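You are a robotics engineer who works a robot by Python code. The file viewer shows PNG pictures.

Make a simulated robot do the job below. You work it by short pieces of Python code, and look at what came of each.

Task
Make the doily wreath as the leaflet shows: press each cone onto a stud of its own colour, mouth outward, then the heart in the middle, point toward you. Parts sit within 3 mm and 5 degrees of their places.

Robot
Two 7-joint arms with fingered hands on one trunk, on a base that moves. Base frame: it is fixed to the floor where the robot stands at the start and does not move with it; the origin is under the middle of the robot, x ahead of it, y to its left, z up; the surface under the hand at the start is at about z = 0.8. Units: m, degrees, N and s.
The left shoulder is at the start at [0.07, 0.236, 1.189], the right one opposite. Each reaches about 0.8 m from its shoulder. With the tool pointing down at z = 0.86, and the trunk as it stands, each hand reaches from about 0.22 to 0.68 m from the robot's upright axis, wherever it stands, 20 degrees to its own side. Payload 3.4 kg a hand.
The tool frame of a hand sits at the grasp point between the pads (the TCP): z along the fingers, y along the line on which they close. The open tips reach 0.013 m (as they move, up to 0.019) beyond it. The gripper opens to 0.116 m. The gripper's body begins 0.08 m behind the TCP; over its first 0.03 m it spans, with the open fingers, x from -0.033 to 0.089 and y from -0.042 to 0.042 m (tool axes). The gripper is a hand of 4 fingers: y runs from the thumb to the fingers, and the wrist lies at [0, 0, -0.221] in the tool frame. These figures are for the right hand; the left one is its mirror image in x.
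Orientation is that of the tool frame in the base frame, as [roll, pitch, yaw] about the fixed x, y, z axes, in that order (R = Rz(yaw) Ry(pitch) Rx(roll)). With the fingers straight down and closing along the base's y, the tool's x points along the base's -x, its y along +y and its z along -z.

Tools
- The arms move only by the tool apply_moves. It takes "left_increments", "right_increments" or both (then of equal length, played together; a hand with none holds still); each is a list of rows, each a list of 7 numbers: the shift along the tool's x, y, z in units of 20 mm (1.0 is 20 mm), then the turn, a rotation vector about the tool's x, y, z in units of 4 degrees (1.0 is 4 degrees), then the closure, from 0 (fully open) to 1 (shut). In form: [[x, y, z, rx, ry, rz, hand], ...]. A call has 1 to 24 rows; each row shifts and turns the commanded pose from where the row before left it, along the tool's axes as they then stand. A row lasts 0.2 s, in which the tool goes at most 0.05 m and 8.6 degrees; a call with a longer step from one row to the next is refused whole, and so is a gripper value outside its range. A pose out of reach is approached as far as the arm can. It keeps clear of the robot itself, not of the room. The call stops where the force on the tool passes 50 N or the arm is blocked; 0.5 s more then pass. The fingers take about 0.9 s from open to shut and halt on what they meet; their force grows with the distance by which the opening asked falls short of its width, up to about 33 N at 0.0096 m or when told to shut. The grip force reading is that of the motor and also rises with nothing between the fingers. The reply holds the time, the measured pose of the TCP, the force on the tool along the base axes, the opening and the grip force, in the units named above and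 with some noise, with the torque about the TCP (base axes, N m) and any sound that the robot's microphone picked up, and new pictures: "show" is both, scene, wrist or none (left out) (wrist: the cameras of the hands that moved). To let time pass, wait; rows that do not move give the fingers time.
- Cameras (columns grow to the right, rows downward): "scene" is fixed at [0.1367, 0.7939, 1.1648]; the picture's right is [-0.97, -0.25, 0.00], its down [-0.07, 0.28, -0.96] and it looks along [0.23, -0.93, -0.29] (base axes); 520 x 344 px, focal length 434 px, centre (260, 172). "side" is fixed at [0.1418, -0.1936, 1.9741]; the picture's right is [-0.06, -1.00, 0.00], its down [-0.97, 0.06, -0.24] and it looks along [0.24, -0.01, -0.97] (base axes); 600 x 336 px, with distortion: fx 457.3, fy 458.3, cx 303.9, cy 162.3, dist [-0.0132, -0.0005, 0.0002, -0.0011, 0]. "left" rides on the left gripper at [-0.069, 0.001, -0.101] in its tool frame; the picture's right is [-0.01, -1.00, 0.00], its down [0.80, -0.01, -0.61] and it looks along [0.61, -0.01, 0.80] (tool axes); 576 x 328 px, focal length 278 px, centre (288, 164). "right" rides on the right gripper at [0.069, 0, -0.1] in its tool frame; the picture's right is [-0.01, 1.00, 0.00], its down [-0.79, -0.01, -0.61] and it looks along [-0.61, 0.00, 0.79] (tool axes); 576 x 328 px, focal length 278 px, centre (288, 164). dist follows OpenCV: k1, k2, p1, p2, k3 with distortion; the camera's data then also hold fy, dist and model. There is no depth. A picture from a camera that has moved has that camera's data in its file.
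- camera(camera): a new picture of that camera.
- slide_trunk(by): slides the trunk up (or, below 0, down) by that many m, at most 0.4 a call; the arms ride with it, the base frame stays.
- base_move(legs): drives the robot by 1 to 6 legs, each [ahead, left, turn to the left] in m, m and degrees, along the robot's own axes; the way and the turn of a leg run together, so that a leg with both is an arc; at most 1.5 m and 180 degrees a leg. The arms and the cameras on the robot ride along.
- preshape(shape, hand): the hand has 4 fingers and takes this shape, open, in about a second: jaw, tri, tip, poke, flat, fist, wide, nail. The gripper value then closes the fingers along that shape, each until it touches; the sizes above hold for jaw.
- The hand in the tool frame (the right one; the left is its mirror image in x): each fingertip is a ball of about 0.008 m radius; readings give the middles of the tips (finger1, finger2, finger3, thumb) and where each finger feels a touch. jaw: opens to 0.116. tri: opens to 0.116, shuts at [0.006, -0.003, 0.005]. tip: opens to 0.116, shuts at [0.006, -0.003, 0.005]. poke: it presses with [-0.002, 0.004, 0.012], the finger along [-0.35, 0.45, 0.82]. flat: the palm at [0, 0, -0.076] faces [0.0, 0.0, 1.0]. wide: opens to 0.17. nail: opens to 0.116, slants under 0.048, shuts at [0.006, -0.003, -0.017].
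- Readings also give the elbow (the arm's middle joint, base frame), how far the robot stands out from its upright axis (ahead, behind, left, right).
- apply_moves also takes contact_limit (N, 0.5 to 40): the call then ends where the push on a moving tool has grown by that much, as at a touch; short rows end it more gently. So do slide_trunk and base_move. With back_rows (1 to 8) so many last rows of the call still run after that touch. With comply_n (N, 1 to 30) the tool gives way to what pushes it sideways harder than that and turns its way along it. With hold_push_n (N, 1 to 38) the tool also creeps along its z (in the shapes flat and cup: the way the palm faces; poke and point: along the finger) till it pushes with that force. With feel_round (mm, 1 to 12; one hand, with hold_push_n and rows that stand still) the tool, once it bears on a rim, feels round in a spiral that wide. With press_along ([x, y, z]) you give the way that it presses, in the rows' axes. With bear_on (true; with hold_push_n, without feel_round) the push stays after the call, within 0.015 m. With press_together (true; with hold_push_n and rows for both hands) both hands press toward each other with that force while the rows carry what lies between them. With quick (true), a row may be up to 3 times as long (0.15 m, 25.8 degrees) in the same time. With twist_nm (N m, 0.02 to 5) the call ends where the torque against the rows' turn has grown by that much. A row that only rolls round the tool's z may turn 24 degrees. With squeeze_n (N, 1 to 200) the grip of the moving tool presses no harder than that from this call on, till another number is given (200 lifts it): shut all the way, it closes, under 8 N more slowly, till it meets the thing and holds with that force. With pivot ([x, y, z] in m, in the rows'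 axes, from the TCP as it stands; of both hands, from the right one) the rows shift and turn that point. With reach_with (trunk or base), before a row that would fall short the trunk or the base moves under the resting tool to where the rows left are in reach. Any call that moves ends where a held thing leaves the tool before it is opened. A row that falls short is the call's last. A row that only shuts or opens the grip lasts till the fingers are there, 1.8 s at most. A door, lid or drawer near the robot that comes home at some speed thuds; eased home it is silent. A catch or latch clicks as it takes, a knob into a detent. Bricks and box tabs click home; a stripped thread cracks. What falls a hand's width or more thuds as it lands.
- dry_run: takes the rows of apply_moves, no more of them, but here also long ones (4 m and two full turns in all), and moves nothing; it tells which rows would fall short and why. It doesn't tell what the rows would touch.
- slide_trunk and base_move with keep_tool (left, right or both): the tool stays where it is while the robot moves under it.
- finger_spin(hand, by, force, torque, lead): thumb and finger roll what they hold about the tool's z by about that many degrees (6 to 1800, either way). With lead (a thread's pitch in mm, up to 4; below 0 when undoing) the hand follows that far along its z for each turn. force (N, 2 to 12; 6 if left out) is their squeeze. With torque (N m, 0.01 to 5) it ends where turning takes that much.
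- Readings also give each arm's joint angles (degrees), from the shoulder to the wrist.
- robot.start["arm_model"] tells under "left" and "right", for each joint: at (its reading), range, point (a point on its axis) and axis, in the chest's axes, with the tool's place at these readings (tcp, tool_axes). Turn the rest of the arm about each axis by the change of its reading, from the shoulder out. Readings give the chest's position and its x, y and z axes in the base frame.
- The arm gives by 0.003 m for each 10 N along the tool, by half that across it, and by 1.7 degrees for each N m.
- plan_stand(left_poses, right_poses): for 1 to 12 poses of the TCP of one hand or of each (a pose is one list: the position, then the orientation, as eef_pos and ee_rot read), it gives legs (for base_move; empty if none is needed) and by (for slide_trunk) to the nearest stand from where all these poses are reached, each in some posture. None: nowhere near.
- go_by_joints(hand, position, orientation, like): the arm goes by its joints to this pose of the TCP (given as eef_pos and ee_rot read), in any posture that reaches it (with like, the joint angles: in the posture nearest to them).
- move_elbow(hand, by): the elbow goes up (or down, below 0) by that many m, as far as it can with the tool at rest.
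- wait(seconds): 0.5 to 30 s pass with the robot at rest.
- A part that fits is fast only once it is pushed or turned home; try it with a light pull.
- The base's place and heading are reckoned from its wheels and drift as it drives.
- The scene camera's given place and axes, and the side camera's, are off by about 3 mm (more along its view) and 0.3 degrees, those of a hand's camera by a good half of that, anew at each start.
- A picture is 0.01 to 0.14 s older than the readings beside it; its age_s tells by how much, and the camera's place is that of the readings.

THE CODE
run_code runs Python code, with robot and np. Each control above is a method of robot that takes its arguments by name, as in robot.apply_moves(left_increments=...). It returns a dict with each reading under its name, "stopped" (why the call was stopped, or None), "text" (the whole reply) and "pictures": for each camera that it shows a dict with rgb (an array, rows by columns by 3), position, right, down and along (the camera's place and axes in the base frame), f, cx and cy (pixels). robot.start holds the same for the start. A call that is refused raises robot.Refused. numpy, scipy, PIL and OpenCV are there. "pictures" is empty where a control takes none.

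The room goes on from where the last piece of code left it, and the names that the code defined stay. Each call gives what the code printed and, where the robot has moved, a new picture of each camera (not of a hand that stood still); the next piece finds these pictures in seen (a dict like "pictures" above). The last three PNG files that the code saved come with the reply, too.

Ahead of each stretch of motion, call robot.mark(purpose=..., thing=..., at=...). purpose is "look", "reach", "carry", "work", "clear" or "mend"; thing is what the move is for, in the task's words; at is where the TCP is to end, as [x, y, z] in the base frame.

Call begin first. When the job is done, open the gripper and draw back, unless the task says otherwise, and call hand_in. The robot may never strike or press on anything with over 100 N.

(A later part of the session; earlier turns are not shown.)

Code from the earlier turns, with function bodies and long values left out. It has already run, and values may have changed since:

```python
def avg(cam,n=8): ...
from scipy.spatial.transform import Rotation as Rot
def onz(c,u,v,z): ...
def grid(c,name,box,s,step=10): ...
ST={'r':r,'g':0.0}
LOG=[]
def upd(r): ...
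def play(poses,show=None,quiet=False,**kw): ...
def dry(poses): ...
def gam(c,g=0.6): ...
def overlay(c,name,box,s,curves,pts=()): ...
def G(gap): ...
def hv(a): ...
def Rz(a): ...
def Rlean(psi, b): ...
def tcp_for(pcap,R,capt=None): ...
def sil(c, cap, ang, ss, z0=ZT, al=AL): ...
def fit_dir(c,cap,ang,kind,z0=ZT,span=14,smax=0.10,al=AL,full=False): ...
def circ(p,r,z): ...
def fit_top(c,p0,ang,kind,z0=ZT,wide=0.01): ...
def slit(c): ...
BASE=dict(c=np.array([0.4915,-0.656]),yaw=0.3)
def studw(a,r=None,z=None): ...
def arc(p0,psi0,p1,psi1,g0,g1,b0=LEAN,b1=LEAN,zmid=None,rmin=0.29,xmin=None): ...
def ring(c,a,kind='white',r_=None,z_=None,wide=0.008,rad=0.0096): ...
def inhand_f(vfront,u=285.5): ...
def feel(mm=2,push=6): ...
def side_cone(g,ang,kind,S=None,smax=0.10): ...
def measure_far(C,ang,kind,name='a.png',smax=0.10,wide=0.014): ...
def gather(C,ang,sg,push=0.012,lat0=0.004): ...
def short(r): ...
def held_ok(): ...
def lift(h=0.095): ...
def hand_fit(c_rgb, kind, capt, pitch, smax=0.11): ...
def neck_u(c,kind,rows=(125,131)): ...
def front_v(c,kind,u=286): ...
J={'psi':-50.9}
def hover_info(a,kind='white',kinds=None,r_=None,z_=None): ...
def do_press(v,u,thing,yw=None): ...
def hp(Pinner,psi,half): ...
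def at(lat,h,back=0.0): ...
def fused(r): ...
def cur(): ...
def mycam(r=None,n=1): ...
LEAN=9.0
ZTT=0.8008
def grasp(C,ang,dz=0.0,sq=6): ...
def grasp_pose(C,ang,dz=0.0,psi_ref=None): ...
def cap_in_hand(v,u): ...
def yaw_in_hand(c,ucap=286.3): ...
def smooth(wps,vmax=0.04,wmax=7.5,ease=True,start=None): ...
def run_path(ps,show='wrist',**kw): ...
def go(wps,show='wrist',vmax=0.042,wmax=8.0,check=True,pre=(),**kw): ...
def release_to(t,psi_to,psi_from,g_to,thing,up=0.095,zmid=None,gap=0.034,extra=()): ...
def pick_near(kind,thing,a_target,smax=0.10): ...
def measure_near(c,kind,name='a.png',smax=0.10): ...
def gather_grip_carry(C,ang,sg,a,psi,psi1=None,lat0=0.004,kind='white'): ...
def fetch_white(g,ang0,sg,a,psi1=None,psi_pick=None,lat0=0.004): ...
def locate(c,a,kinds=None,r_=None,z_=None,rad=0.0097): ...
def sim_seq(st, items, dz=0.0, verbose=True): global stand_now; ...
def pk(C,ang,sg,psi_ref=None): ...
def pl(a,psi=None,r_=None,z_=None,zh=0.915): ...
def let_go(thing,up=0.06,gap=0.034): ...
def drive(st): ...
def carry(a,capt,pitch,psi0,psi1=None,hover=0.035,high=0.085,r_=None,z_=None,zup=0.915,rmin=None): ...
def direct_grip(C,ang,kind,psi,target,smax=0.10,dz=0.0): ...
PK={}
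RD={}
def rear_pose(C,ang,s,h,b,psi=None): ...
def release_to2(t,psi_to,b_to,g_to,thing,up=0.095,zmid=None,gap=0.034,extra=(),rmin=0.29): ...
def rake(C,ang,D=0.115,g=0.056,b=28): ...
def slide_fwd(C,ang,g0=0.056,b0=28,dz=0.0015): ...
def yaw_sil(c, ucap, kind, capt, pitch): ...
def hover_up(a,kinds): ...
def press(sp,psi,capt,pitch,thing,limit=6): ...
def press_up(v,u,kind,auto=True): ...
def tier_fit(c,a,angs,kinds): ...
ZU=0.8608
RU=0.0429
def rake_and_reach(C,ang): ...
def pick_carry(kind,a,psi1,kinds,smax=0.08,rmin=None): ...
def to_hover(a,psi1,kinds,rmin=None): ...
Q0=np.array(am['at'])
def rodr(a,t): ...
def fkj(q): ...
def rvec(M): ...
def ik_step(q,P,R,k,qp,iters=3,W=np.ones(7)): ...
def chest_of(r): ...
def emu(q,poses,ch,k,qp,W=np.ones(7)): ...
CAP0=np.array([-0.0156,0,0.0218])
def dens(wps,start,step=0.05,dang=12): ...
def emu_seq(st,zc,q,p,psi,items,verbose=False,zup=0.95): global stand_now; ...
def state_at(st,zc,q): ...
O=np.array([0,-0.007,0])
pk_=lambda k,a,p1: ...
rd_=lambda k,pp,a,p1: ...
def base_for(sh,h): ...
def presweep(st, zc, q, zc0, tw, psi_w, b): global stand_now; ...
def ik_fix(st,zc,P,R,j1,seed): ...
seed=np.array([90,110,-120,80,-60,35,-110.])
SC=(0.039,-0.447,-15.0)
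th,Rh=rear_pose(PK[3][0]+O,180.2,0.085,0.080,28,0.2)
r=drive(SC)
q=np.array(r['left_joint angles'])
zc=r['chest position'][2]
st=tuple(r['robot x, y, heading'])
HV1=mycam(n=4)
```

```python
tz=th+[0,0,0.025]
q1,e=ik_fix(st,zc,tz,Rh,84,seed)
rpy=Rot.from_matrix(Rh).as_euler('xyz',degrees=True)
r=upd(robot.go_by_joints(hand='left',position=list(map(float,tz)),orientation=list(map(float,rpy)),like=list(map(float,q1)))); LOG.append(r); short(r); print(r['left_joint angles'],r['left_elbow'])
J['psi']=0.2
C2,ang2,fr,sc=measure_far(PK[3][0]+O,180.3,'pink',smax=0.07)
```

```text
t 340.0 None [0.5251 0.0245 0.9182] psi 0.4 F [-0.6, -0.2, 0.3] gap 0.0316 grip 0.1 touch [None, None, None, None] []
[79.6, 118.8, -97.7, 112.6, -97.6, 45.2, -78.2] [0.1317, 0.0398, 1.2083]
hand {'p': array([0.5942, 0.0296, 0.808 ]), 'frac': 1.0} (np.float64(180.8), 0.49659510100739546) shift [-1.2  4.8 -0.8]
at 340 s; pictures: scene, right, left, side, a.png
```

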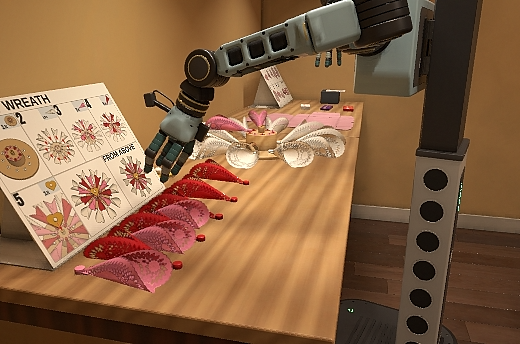

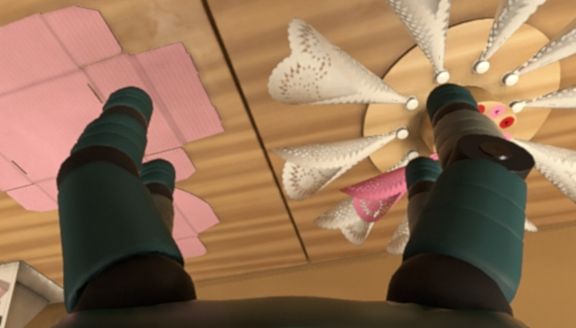

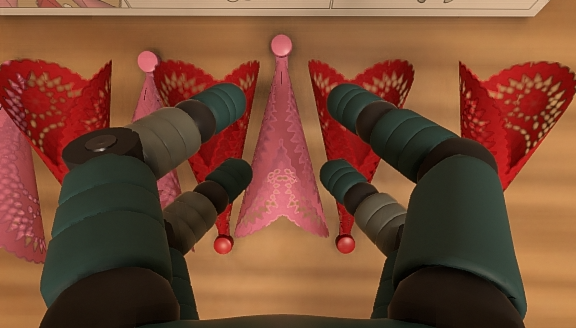

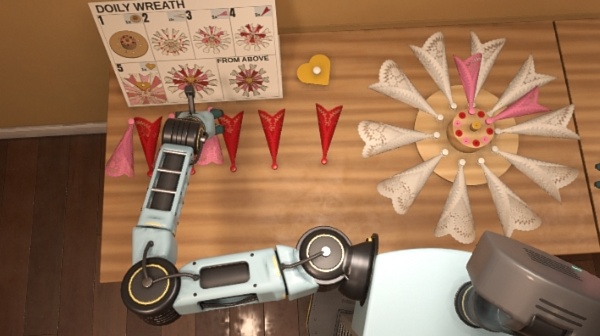

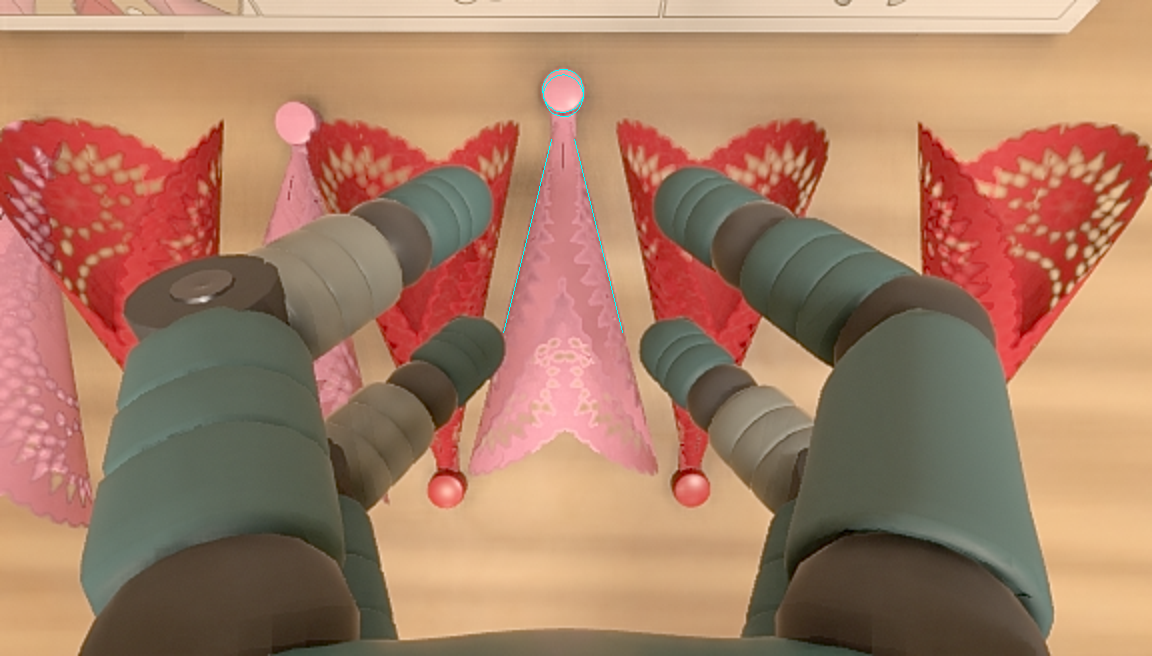

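```python
def rake(C,ang,xend=0.459,g=0.056,b=28):
    psi=J['psi']+(((ang-180)-J['psi']+180)%360-180); D=(C[0]-xend)/abs(np.cos(np.radians(ang)))-0.0055
    P=lambda s,h:(*rear_pose(C,ang,s,h,b,psi),G(g))
    robot.mark(purpose='reach',thing='pink cone',at=list(map(float,P(0.110,0.03)[0])))
    h0=cur()[0][2]-P(0.09,0)[0][2]
    ps=([P(0.085,h0-0.008),P(0.086,0.081)] if h0>0.095 else [])+[P(0.088,0.064),P(0.094,0.046),P(0.103,0.034),P(0.110,0.030)]
    e=[0.07,0.2,0.39,0.59,0.78,0.92,1.0]
    ps2=[P(0.110+(D+0.002)*x,0.027) for x in e]
    t=dry(ps+ps2); assert 'every row' in t,t
    r=play(ps,quiet=True); short(r)
    robot.mark(purpose='work',thing='pink cone',at=list(map(float,ps2[-1][0])))
    r=play(ps2,quiet=True,show='wrist'); short(r); J['psi']=psi
    return r
def slide_fwd(C,ang,g0=0.056,b0=28,dz=0.0012):
    psi=J['psi']+(((ang-180)-J['psi']+180)%360-180)
    P=lambda s,h,b,g:(*rear_pose(C,ang,s,h,b,psi),G(g))
    ps=[P(0.096,0.026,25.5,g0),P(0.079,0.022,20,g0),P(0.060,0.0175,14,g0),P(0.046,0.014,10.5,0.049),P(0.039,0.011+dz,LEAN,0.042)]
    robot.mark(purpose='reach',thing='pink cone',at=list(map(float,ps[-1][0])))
    t=dry(ps); assert 'every row' in t,t
    r=play(ps,quiet=True,show='wrist'); short(r); J['psi']=psi; return r
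SOFF=np.array([-0.001,-0.002,0])
C4,ang4,fr=rake_and_reach(C2,ang2); print(ST['r']['left_joint angles'])
```

```text
t 341.8 None [0.4997 0.0266 0.8456] psi -0.1 F [2.2, -2.1, 4.7] gap 0.0544 grip 0.1 touch [[-0.0144, 0.0342, 0.0112], [0.014, 0.0374, 0.0117], None, None] []
t 344.3 None [0.3653 0.0264 0.8398] psi 1.5 F [0.4, -0.8, 0.2] gap 0.056 grip 0.1 touch [None, None, None, None] []
cap est [0.4573 0.0286 0.8268] 181.15000000000003
t 345.9 None [0.4371 0.0276 0.8211] psi 1.2 F [-0.2, -0.2, 0.4] gap 0.0401 grip 0.1 touch [None, None, None, None] []
cap [0.4599 0.0284 0.8088] frac 1.00 dir (np.float64(180.825), 0.4733236783686008) in tool [-0.0206  0.0003  0.0155] psi 1.1999999999999833
[62.2, 114.0, -100.4, 109.6, -93.6, 43.6, -77.6]
at 346 s; pictures: scene, left, side, a.png
```

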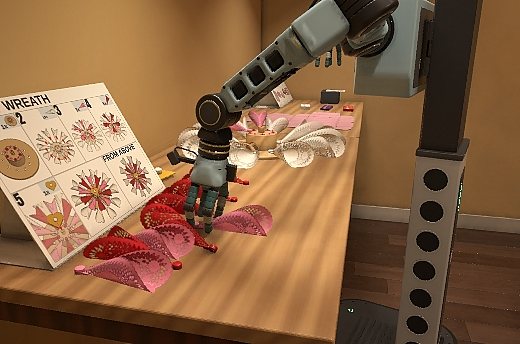

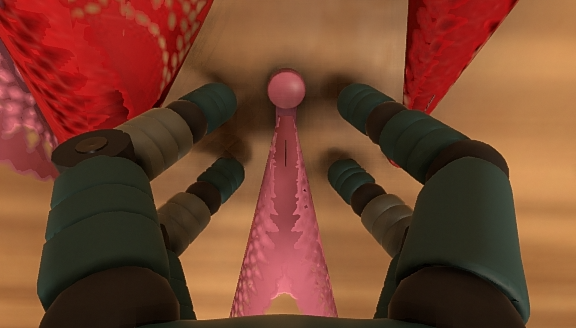

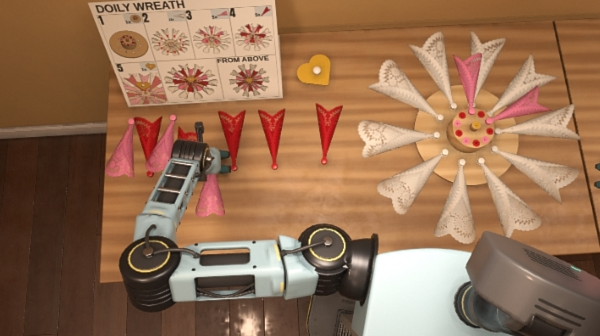

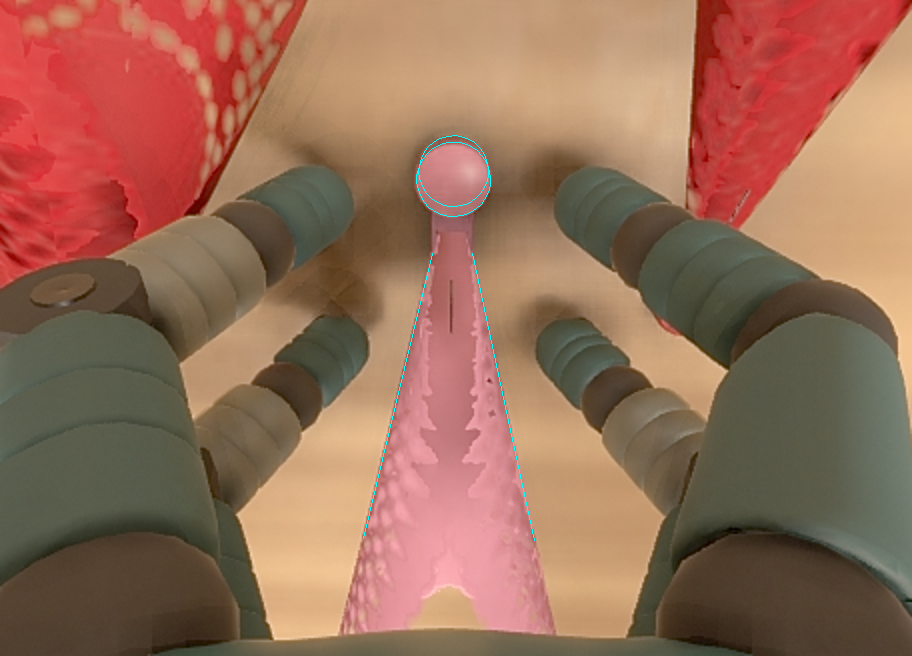

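```python
S=avg('side',5); grid(S,'a.png',(95,95,255,230),6.5,10)
sc_=avg('scene',5); grid(sc_,'b.png',(60,160,290,310),5,10)
```

```text
at 346 s; pictures: a.png, b.png
```

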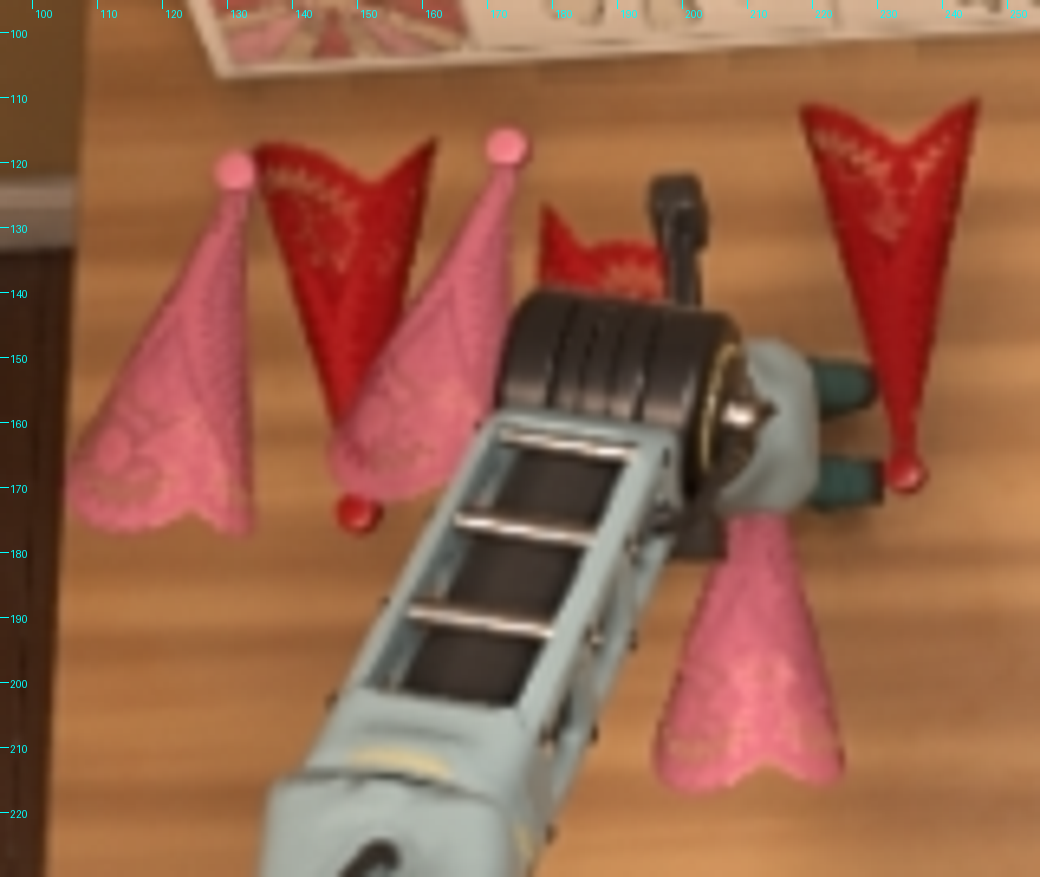

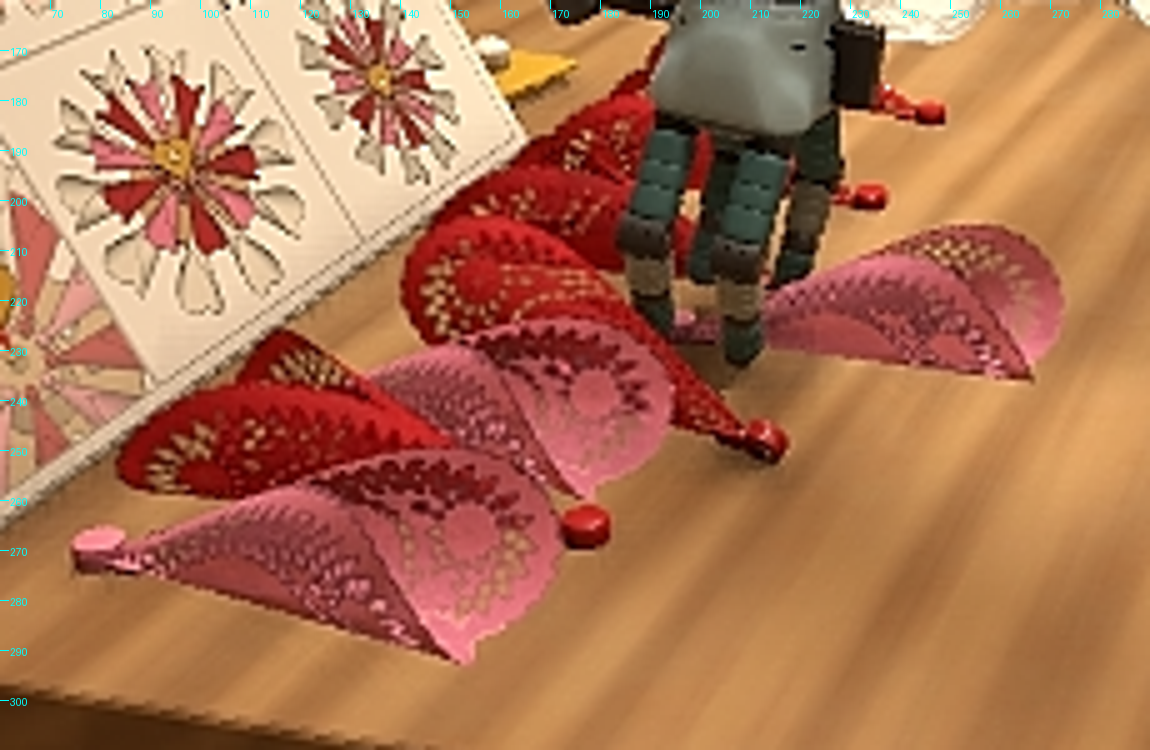

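```python
def emu_carry(a,p1,zup=0.95,high=0.075):
    r=ST['r']; st=tuple(r['robot x, y, heading']); ch=(np.array([st[0],st[1],r['chest position'][2]]),Rz(st[2])); q=np.array(r['left_joint angles'])
    p,R=cur(); up=np.array([p[0],p[1],zup]); Rp=Rlean(p1,7.7); sp=studw(a,RU,ZU)
    o=emu(q,dens([(up,R)]+arc(up,J['psi'],tcp_for(sp+[0,0,high],Rp,CAP0),p1,1,1,b1=7.7)+[(tcp_for(sp-[0,0,0.004],Rp,CAP0),Rp)],(p,R)),ch,0,Q0)
    e=max(x[1] for x in o); print('emu',round(e,4),np.round(o[-1][0]),'minJ1',min(x[0][0] for x in o).round()); return e
e=emu_carry(216,36); assert e<0.002
pick_carry('pink',216,36,['red','pink','red'])
```

```text
emu 0.0 [  71.  -21.  -83.   50. -119.   93.   30.] minJ1 63.0
cap [0.4599 0.0284 0.8088] frac 1.00 dir (np.float64(180.825), 0.47587156646205653) in tool [-0.0206  0.0003  0.0155] psi 1.1999999999999833
adjust [-2.608  -0.0937  1.5459] -0.375
t 348.4 None [0.4392 0.0274 0.82  ] psi 0.7 F [-0.3, 0.3, 1.0] gap 0.0046 grip 5.9 touch [None, [0.0196, 0.011, 0.0035], [0.02, -0.0097, 0.0038], None] []
  fused [0.4392 0.0274 0.8194] aim [0.4399 0.0276 0.8197]
27 rows t 355.4 None [ 0.4407 -0.697   0.9147] psi 34.9 F [-0.2, 0.1, 0.4] gap 0.0045 grip 5.5 touch [None, [0.02, 0.0112, 0.0037], [0.0204, -0.0095, 0.0035], None] []
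[78.7, -19.0, -86.5, 54.5, -109.1, 93.6, 32.6]
   ring 180 (array([ 0.4493, -0.6532,  0.8608]), 1.0, 0.21)
   ring 216 (array([ 0.4578, -0.6783,  0.8608]), 0.82, 0.07)
   ring 252 (array([ 0.4796, -0.6935,  0.8608]), 0.82, 0.26)
   pattern [ 0.4922 -0.6526  0.8403] [ 0.04 -0.03 -0.09  0.02  0.05  0.  ]
every row is in reach
at 355 s; pictures: scene, left, side, c.png, a.png
```

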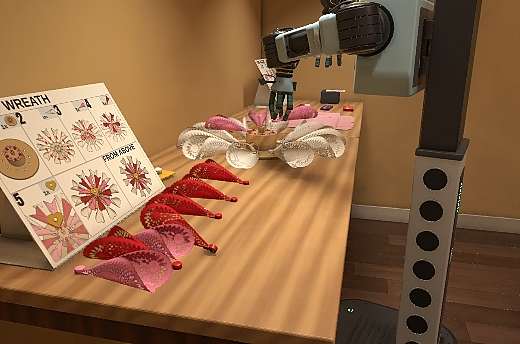

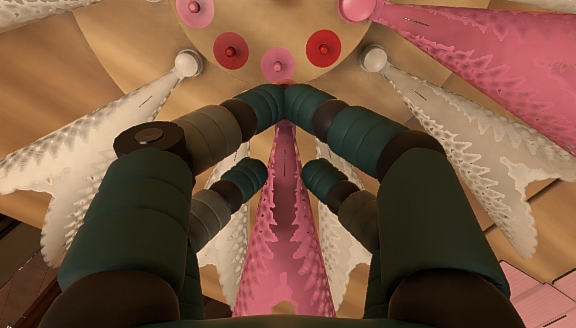

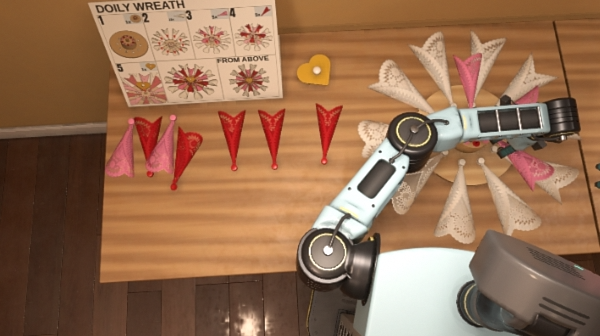

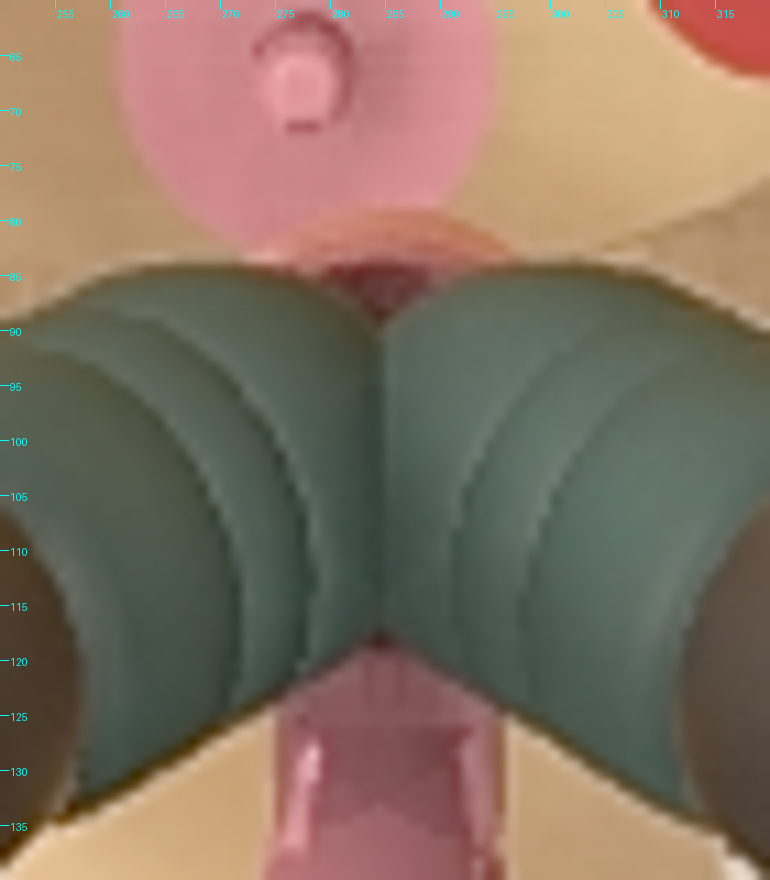

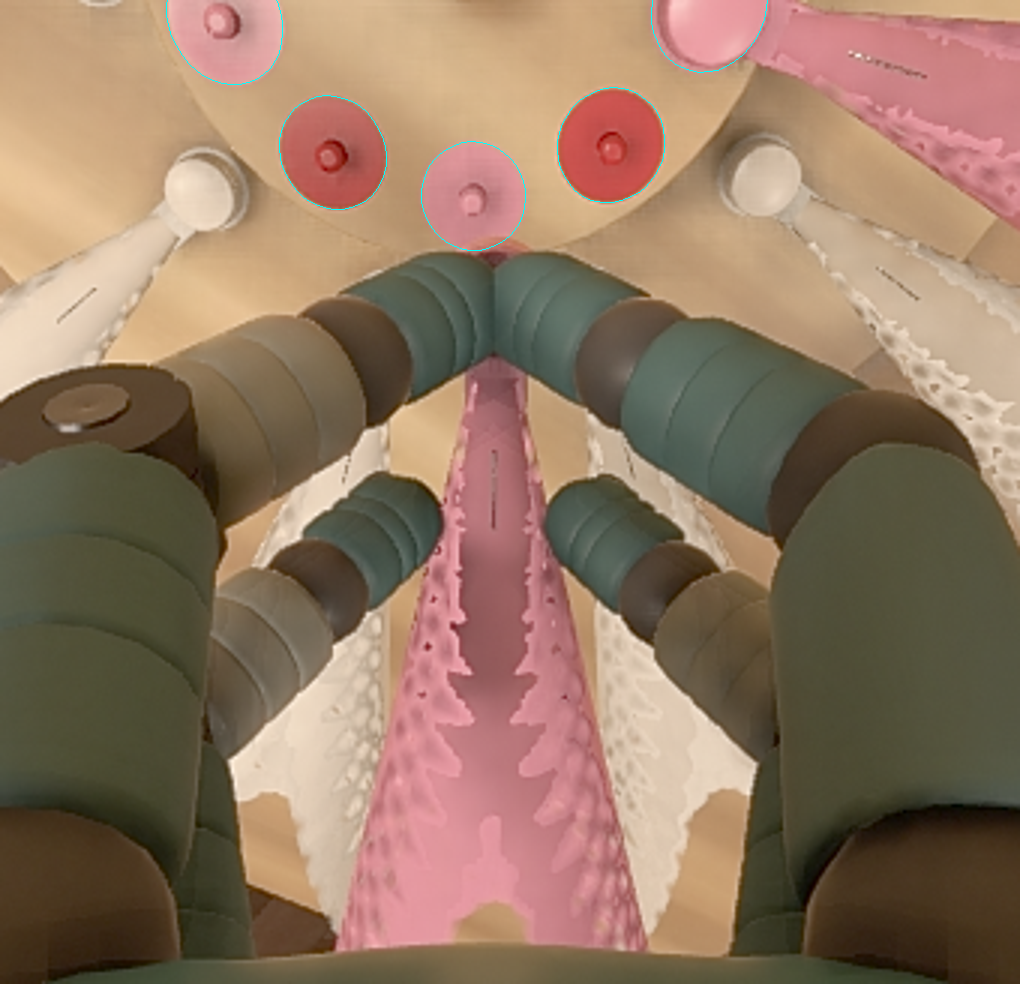

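```python
BASE['c']=np.array(J['x'][:2]); BASE['yaw']=0.8
ok=press_up(78.7,286.0,'pink'); print(ok)
S=avg('side',6); grid(S,'a.png',(95,95,255,230),6.5,10)
sc_=avg('scene',6); grid(sc_,'b.png',(60,160,290,310),5,10)
```

```text
capt [-0.0147  0.0007  0.0213] 7.7 yaw -0.400000000000432 0.399709759743712
t 358.4 stopped in row 11 (left hand): the force on the tool changed by as much as was asked; the commanded pose now lies on the row's line, as far along as the tool got [ 0.4438 -0.6878  0.8847] psi 37.2 F [0.0, -0.6, 0.7] gap 0.0045 grip 6.0 touch [None, [0.0198, 0.0115, 0.0037], [0.0198, -0.0101, 0.0042], None] []
   cap-stud mm [-0.5538  1.6135  5.9111]
t 360.5 stop stopped in row 3 (left hand): it sank and bears again, or is held from two sides; the commanded pose is now the measured one pos [ 0.4452 -0.689   0.8813] rot [-179.8, 9.0, -142.9] psi 37.1 F [-2.0, -0.1, -0.1] T [0.04, 0.02, -0.03] gap 0.0044 grip 6.0
  tips [[-0.0194, 0.0069, 0.0031], [0.0196, 0.0168, 0.0047], [0.0187, -0.0144, 0.004], [-0.0191, -0.0055, 0.0038]] q [75.8, -18.4, -89.8, 54.1, -111.2, 90.8, 34.9] chest [0.0439, -0.4499, 1.1919]
  >> left_touch: [-, [0.0201, 0.0116, 0.0039], [0.0205, -0.0089, 0.0041], -]
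  >> left joints allow a turn about the tool's z of: [200.0, -140.0]
  >> the left tool went since the first touch: [-0.0001, -0.0007, -0.0004]
  >> heard: snap
  >> stopped in row 3 (left hand): it sank and bears again, or is held from two sides; the commanded pose is now the measured one
True
at 360 s; pictures: scene, left, side, a.png, b.png
```

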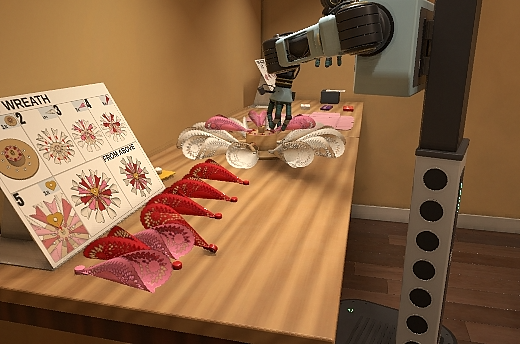

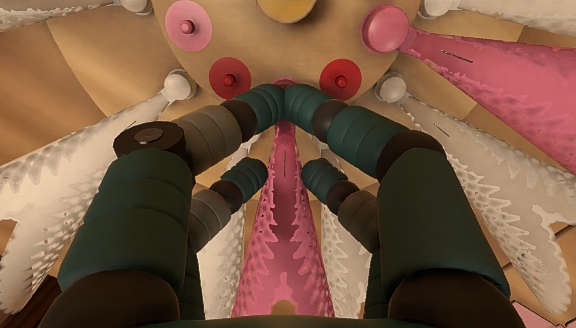

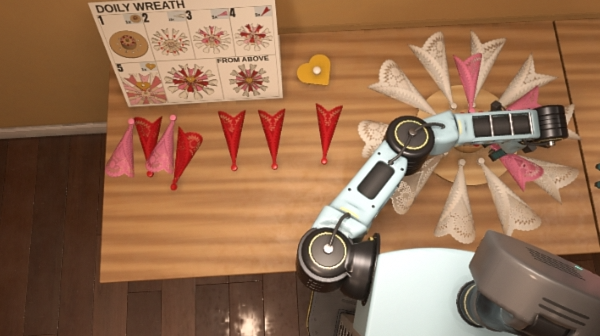

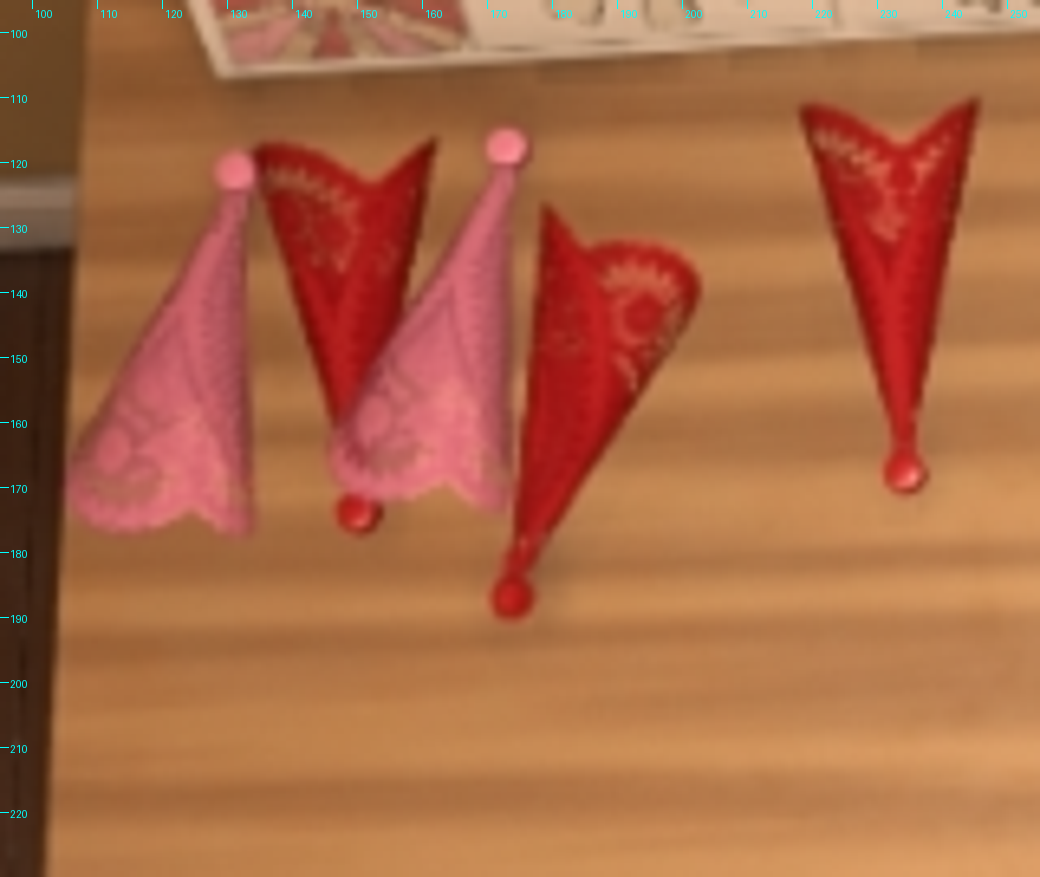

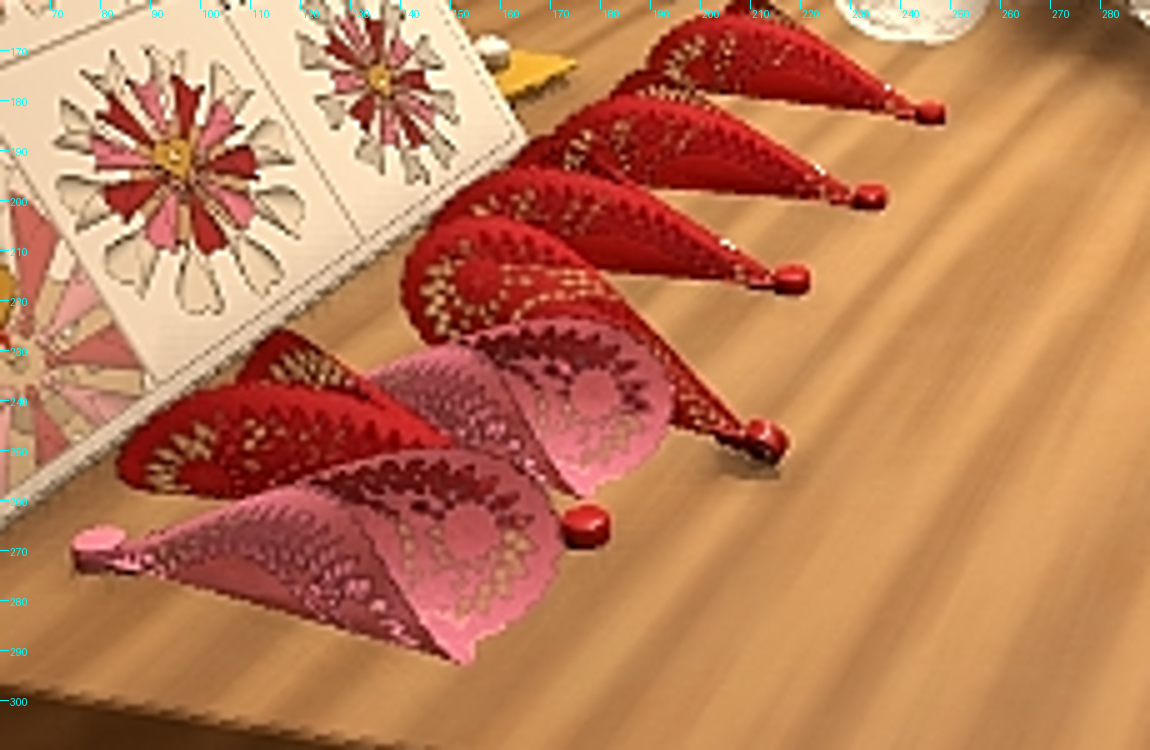

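```python
def px(u,v,z=0.8088): return onz(S,u,v,z)
SO=SOFF.copy(); SOFF=np.zeros(3)
PK[2]=side_cone(px(173,117.5),169,'pink',S,smax=0.11)
PK[1]=side_cone(px(131,121),173,'pink',S,smax=0.11)
RD[1]=side_cone(px(150,174),1.6,'red',S,smax=0.11)
RD[2]=side_cone(px(174,187),-18,'red',S,smax=0.11)
SOFF=SO
overlay(S,'a.png',(95,95,255,230),6.5,sum([sil(S,k[0],k[1],np.array([0.02,0.08,0.14]))+[circ(k[0],0.008,0.8088)] for k in (PK[1],PK[2],RD[1],RD[2])],[]))
def cone_pts(C,ang,L=0.155,k=0.255):
    s=np.arange(0.0,L,0.003); ph=np.radians(np.arange(0,360,10)); u=hv(ang); w=hv(ang+90)
    r=np.maximum(k*s,0.004)[:,None]
    P=np.array([C[0],C[1],ZTT])+s[:,None,None]*u+(r*np.sin(ph))[...,None]*w+(r*(1-np.cos(ph)))[...,None]*np.array([0,0,1.])
    P=P.reshape(-1,3); P=P[P[:,2]<ZTT+0.056]
    cap=np.array([[C[0]+0.008*np.cos(a),C[1]+0.008*np.sin(a),ZTT+0.009] for a in ph])
    return np.vstack([P,cap])
def finger_balls(t,R,gap):
    out=[]
    for sx in (-0.019,0.019):
        for sy in (1,-1):
            y0=gap/2+0.008
            for f in np.linspace(0,1,7): out.append((*(t+R@np.array([sx,sy*(y0+0.034*f),0.005-0.043*f])),0.008+0.003*f))
    return np.array(out)
def clear(t,R,gap,pts):
    B=finger_balls(t,R,gap); d=np.linalg.norm(B[:,None,:3]-pts[None],axis=2).min(1)-B[:,3]
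    return np.round(d.reshape(4,7).min(1)*1000,1)
oth=np.vstack([cone_pts(*RD[1]),cone_pts(*RD[2])])
for b in (28,35):
  for s_,h_ in ((0.125,0.032),(0.132,0.034),(0.138,0.036),(0.144,0.038)):
    t,R=rear_pose(PK[2][0],PK[2][1],s_,h_,b); w=2*0.255*s_
    print(b,s_,h_,'open',clear(t,R,w+0.012,oth),'shut',clear(t,R,w,oth))
print('P3 check',clear(*rear_pose(PK[3][0],180.3,0.110,0.030,28),0.0545,cone_pts(np.array([0.4262,0.0824]),1.6)))
print('P4 check',clear(*rear_pose(PK[4][0],180.3,0.110,0.027,28),0.0545,np.vstack([cone_pts(*RD[3]),cone_pts(*RD[4])])))
```

```text
side {'p': array([0.5792, 0.1345, 0.808 ]), 'frac': 1.0} (np.float64(169.75), 0.45583913654717334)
side {'p': array([0.5761, 0.2458, 0.808 ]), 'frac': 0.9} (np.float64(173.375), 0.49999998466999757)
side {'p': array([0.426 , 0.1918, 0.808 ]), 'frac': 1.0} (np.float64(1.3499999999999996), 0.38181706574942176)
side {'p': array([0.3885, 0.1299, 0.808 ]), 'frac': 1.0} (np.float64(-21.375), 0.4999905024298395)
28 0.125 0.032 open [ 4.2 -4.6  4.7 -6.4] shut [ 4.9 -1.7  3.8 -4.5]
28 0.132 0.034 open [ 9.1 -0.6 10.3 -2.8] shut [ 9.3  1.6  9.  -1.4]
28 0.138 0.036 open [13.8  2.7 15.4  1.5] shut [13.7  4.4 13.9  2.2]
28 0.144 0.038 open [18.7  6.8 20.6  6. ] shut [18.2  8.1 18.8  6.3]
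35 0.125 0.032 open [ 8.9 -0.6  4.7 -6.4] shut [ 9.4  2.   3.8 -4.5]
35 0.132 0.034 open [13.7  3.4 10.3 -2.8] shut [13.9  5.4  9.  -1.4]
35 0.138 0.036 open [18.4  7.2 15.4  1.5] shut [18.3  8.8 13.9  2.2]
35 0.144 0.038 open [23.3 11.3 20.6  6. ] shut [22.8 12.4 18.8  6.3]
P3 check [-1.2 58.4  0.1 64.4]
P4 check [1.6 0.6 3.1 2.3]
at 360 s; pictures: a.png
```

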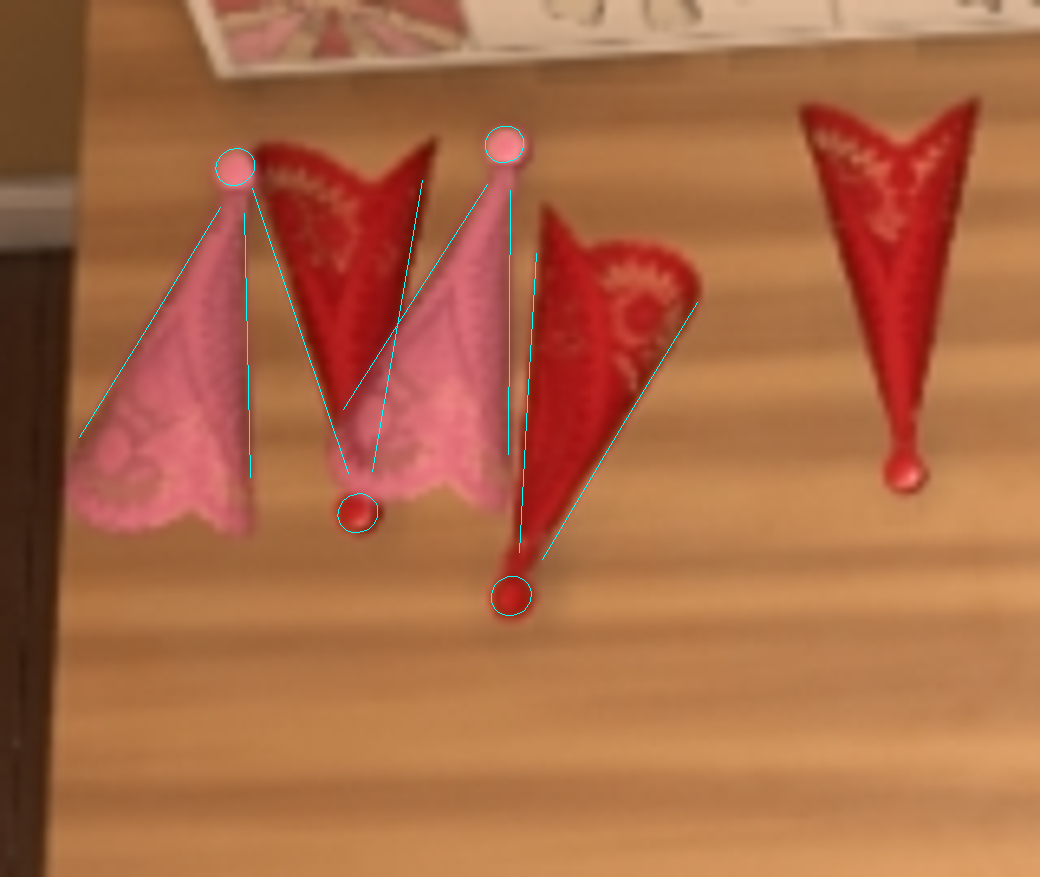

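```python
oth=np.vstack([cone_pts(*RD[1]),cone_pts(*RD[2]),cone_pts(*PK[1])])
for Ct,at in (((0.39,0.17),170),((0.38,0.182),174),((0.372,0.182),176)):
    Ct=np.array([*Ct,0.808]); print(Ct,at,'slide',[clear(*rear_pose(Ct,at,s_,h_,b_),g_,oth).min() for s_,h_,b_,g_ in ((0.079,0.022,18,0.07),(0.06,0.0175,14,0.062),(0.046,0.014,10.5,0.052),(0.038,0.011,9,0.044))])
    r=ST['r']; st=tuple(r['robot x, y, heading']); ch=(np.array([st[0],st[1],r['chest position'][2]]),Rz(st[2])); q=np.array(r['left_joint angles'])
    p,R=cur(); C,ang=PK[2][0]+SOFF,PK[2][1]
    for b2 in (30,20):
        th,Rh=rear_pose(C,ang,0.128,0.09,30); up=p+[0,0,0.07]
        w=[(up,R)]+arc(up,J['psi'],th,ang-180,0,0,b0=8,b1=30,zmid=0.925)+[rear_pose(C,ang,0.136,0.038,30),rear_pose(C,ang,0.136,0.06,30),rear_pose(Ct,at,0.136,0.06,b2),rear_pose(Ct,at,0.136,0.038,b2),rear_pose(Ct,at,0.038,0.011,9)]
        o=emu(q,dens(w,(p,R)),ch,0,Q0); Q=np.array([x[0] for x in o]); print('  ',b2,max(x[1] for x in o).round(4),Q.min(0).round(),Q.max(0).round(),Q[-1].round())
```

```text
[0.39  0.17  0.808] 170 slide [np.float64(39.4), np.float64(19.1), np.float64(5.9), np.float64(0.5)]
   30 0.0141 [  65.  -19. -120.   54. -123.   42. -169.] [106. 146. -85. 144. -49. 101.  39.] [  65.  117. -110.   82.  -61.   44. -135.]
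   20 0.0141 [  73.  -19. -120.   54. -123.   46. -156.] [106. 143. -85. 144. -59. 101.  39.] [  73.  118. -113.   82.  -67.   47. -133.]
[0.38  0.182 0.808] 174 slide [np.float64(47.1), np.float64(27.5), np.float64(15.2), np.float64(10.8)]
   30 0.0141 [  52.  -19. -121.   54. -123.   36. -172.] [106. 145. -85. 144. -36. 101.  39.] [  52.  115. -106.   81.  -49.   39. -138.]
   20 0.0141 [  77.  -19. -120.   54. -123.   47. -152.] [106. 145. -85. 144. -62. 101.  39.] [  77.  120. -115.   81.  -69.   48. -130.]
[0.372 0.182 0.808] 176 slide [np.float64(52.6), np.float64(32.7), np.float64(19.7), np.float64(14.4)]
   30 0.0141 [  48.  -19. -121.   54. -123.   34. -172.] [106. 147. -85. 144. -36. 101.  39.] [  48.  116. -105.   83.  -46.   37. -138.]
   20 0.0141 [  74.  -19. -120.   54. -123.   45. -151.] [106. 146. -85. 144. -61. 101.  39.] [  74.  120. -114.   83.  -67.   46. -129.]
at 360 s; pictures: none, as the robot has not moved
```

```python
C,ang=PK[2][0]+SOFF,PK[2][1]
th,Rh=rear_pose(C,ang,0.128,0.088,30)
r=release_to2(th,ang-180,30,G(0.080),('pink cone','pink cone'),up=0.07,zmid=0.93,gap=0.032,rmin=0.35)
print(r['left_joint angles'])
c=mycam(n=3)
def mcone(c,C,ang,kind,smax=0.11,wide=0.01):
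    f=fit_top(c,C,ang,kind,wide=wide); d=fit_dir(c,f['p'],ang,kind,smax=smax); print(kind,f,d,(f['p']-C)*1000); return f['p'],d[0]
P2=mcone(c,C,ang,'pink'); R1c=mcone(c,RD[1][0]+SOFF,RD[1][1],'red'); R2c=mcone(c,RD[2][0]+SOFF,RD[2][1],'red')
overlay(gam(c),'a.png',(0,0,576,328),2,sum([sil(c,k[0],k[1],np.array([0.02,0.08,0.14]))+[circ(k[0],0.008,0.8088)] for k in (P2,R1c,R2c)],[]))
```

```text
25 rows t 369.1 None [0.4645 0.1545 0.8991] psi -10.1 F [0.3, -0.4, -0.3] gap 0.0793 grip 0.1 touch [None, None, None, None] []
[90.7, 124.5, -108.0, 86.2, -67.5, 49.3, -134.7]
pink {'p': array([0.5652, 0.1339, 0.808 ]), 'frac': 0.14285714285714285} (np.float64(167.875), 0.14842040671269158) [-13.    1.4   0. ]
red {'p': array([0.424 , 0.1886, 0.808 ]), 'frac': 0.8142857142857143} (np.float64(0.5999999999999996), 0.40275226270779974) [-1.  -1.2  0. ]
red {'p': array([0.3829, 0.1255, 0.808 ]), 'frac': 0.7714285714285715} (np.float64(-21.5), 0.3404904677374492) [-4.6 -2.4  0. ]
at 369 s; pictures: scene, left, side, a.png
```

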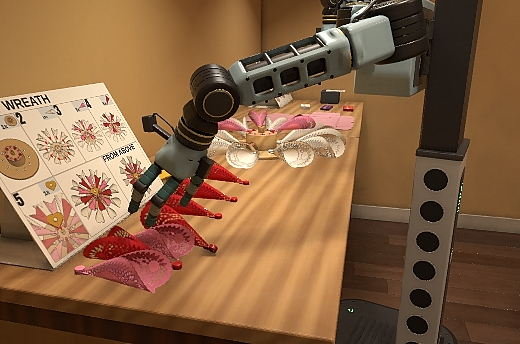

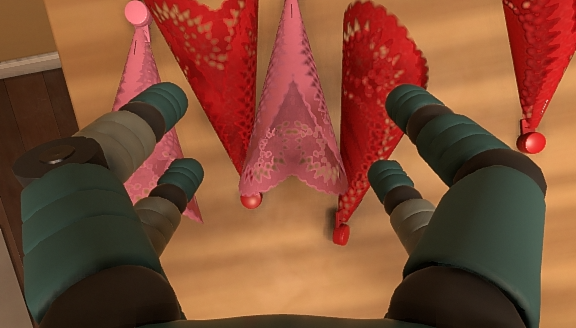

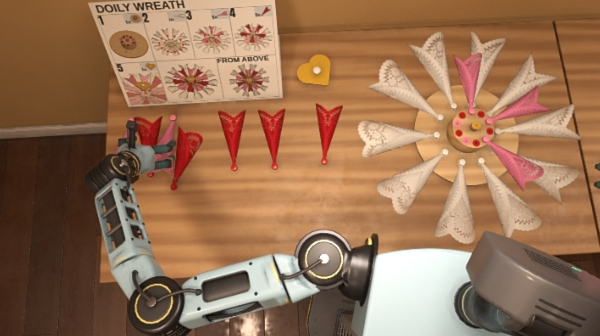

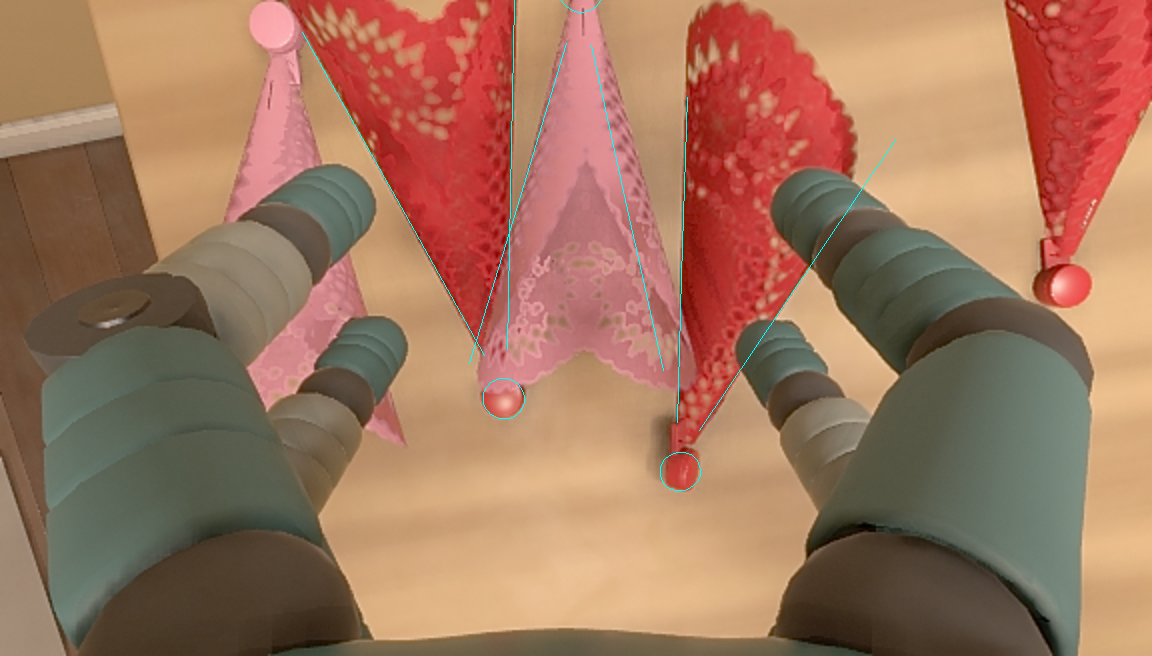

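```python
best=[]
for dx in np.arange(-0.006,0.0061,0.002):
    for dy in np.arange(-0.005,0.0051,0.001):
        Cc=np.array([0.577+dx,0.1315+dy,0.808]); d=fit_dir(c,Cc,170,'pink',smax=0.13,span=4); best.append((d[1],dx,dy,d[0]))
best.sort(reverse=True); print(np.round(best[:6],4))
P2=(np.array([0.577+best[0][1],0.1315+best[0][2],0.808]),best[0][3])
def rings_(k,ss):
    out=[]
    for s in ss:
        r=0.24*s; ph=np.radians(np.arange(0,361,10))
        out.append(np.array([k[0][0],k[0][1],ZTT])+s*hv(k[1])+np.outer(r*np.sin(ph),hv(k[1]+90))+np.outer(r*(1-np.cos(ph)),[0,0,1]))
    return out
eq=[np.array([P2[0][0],P2[0][1],ZTT])+s*hv(P2[1])+sg*0.24*s*hv(P2[1]+90)+[0,0,0.24*s] for s in (0.12,0.13,0.14,0.15) for sg in (1,-1)]
overlay(gam(c),'a.png',(200,0,440,260),4,sil(c,P2[0],P2[1],np.array([0.02,0.08,0.15])),eq)
```

```text
[[  0.4188   0.002   -0.001  170.25  ]
 [  0.4154   0.002    0.     170.875 ]
 [  0.4093   0.       0.     170.75  ]
 [  0.4031   0.      -0.001  170.125 ]
 [  0.3971   0.002    0.001  171.625 ]
 [  0.3969   0.002   -0.002  169.5   ]]
at 369 s; pictures: a.png
```

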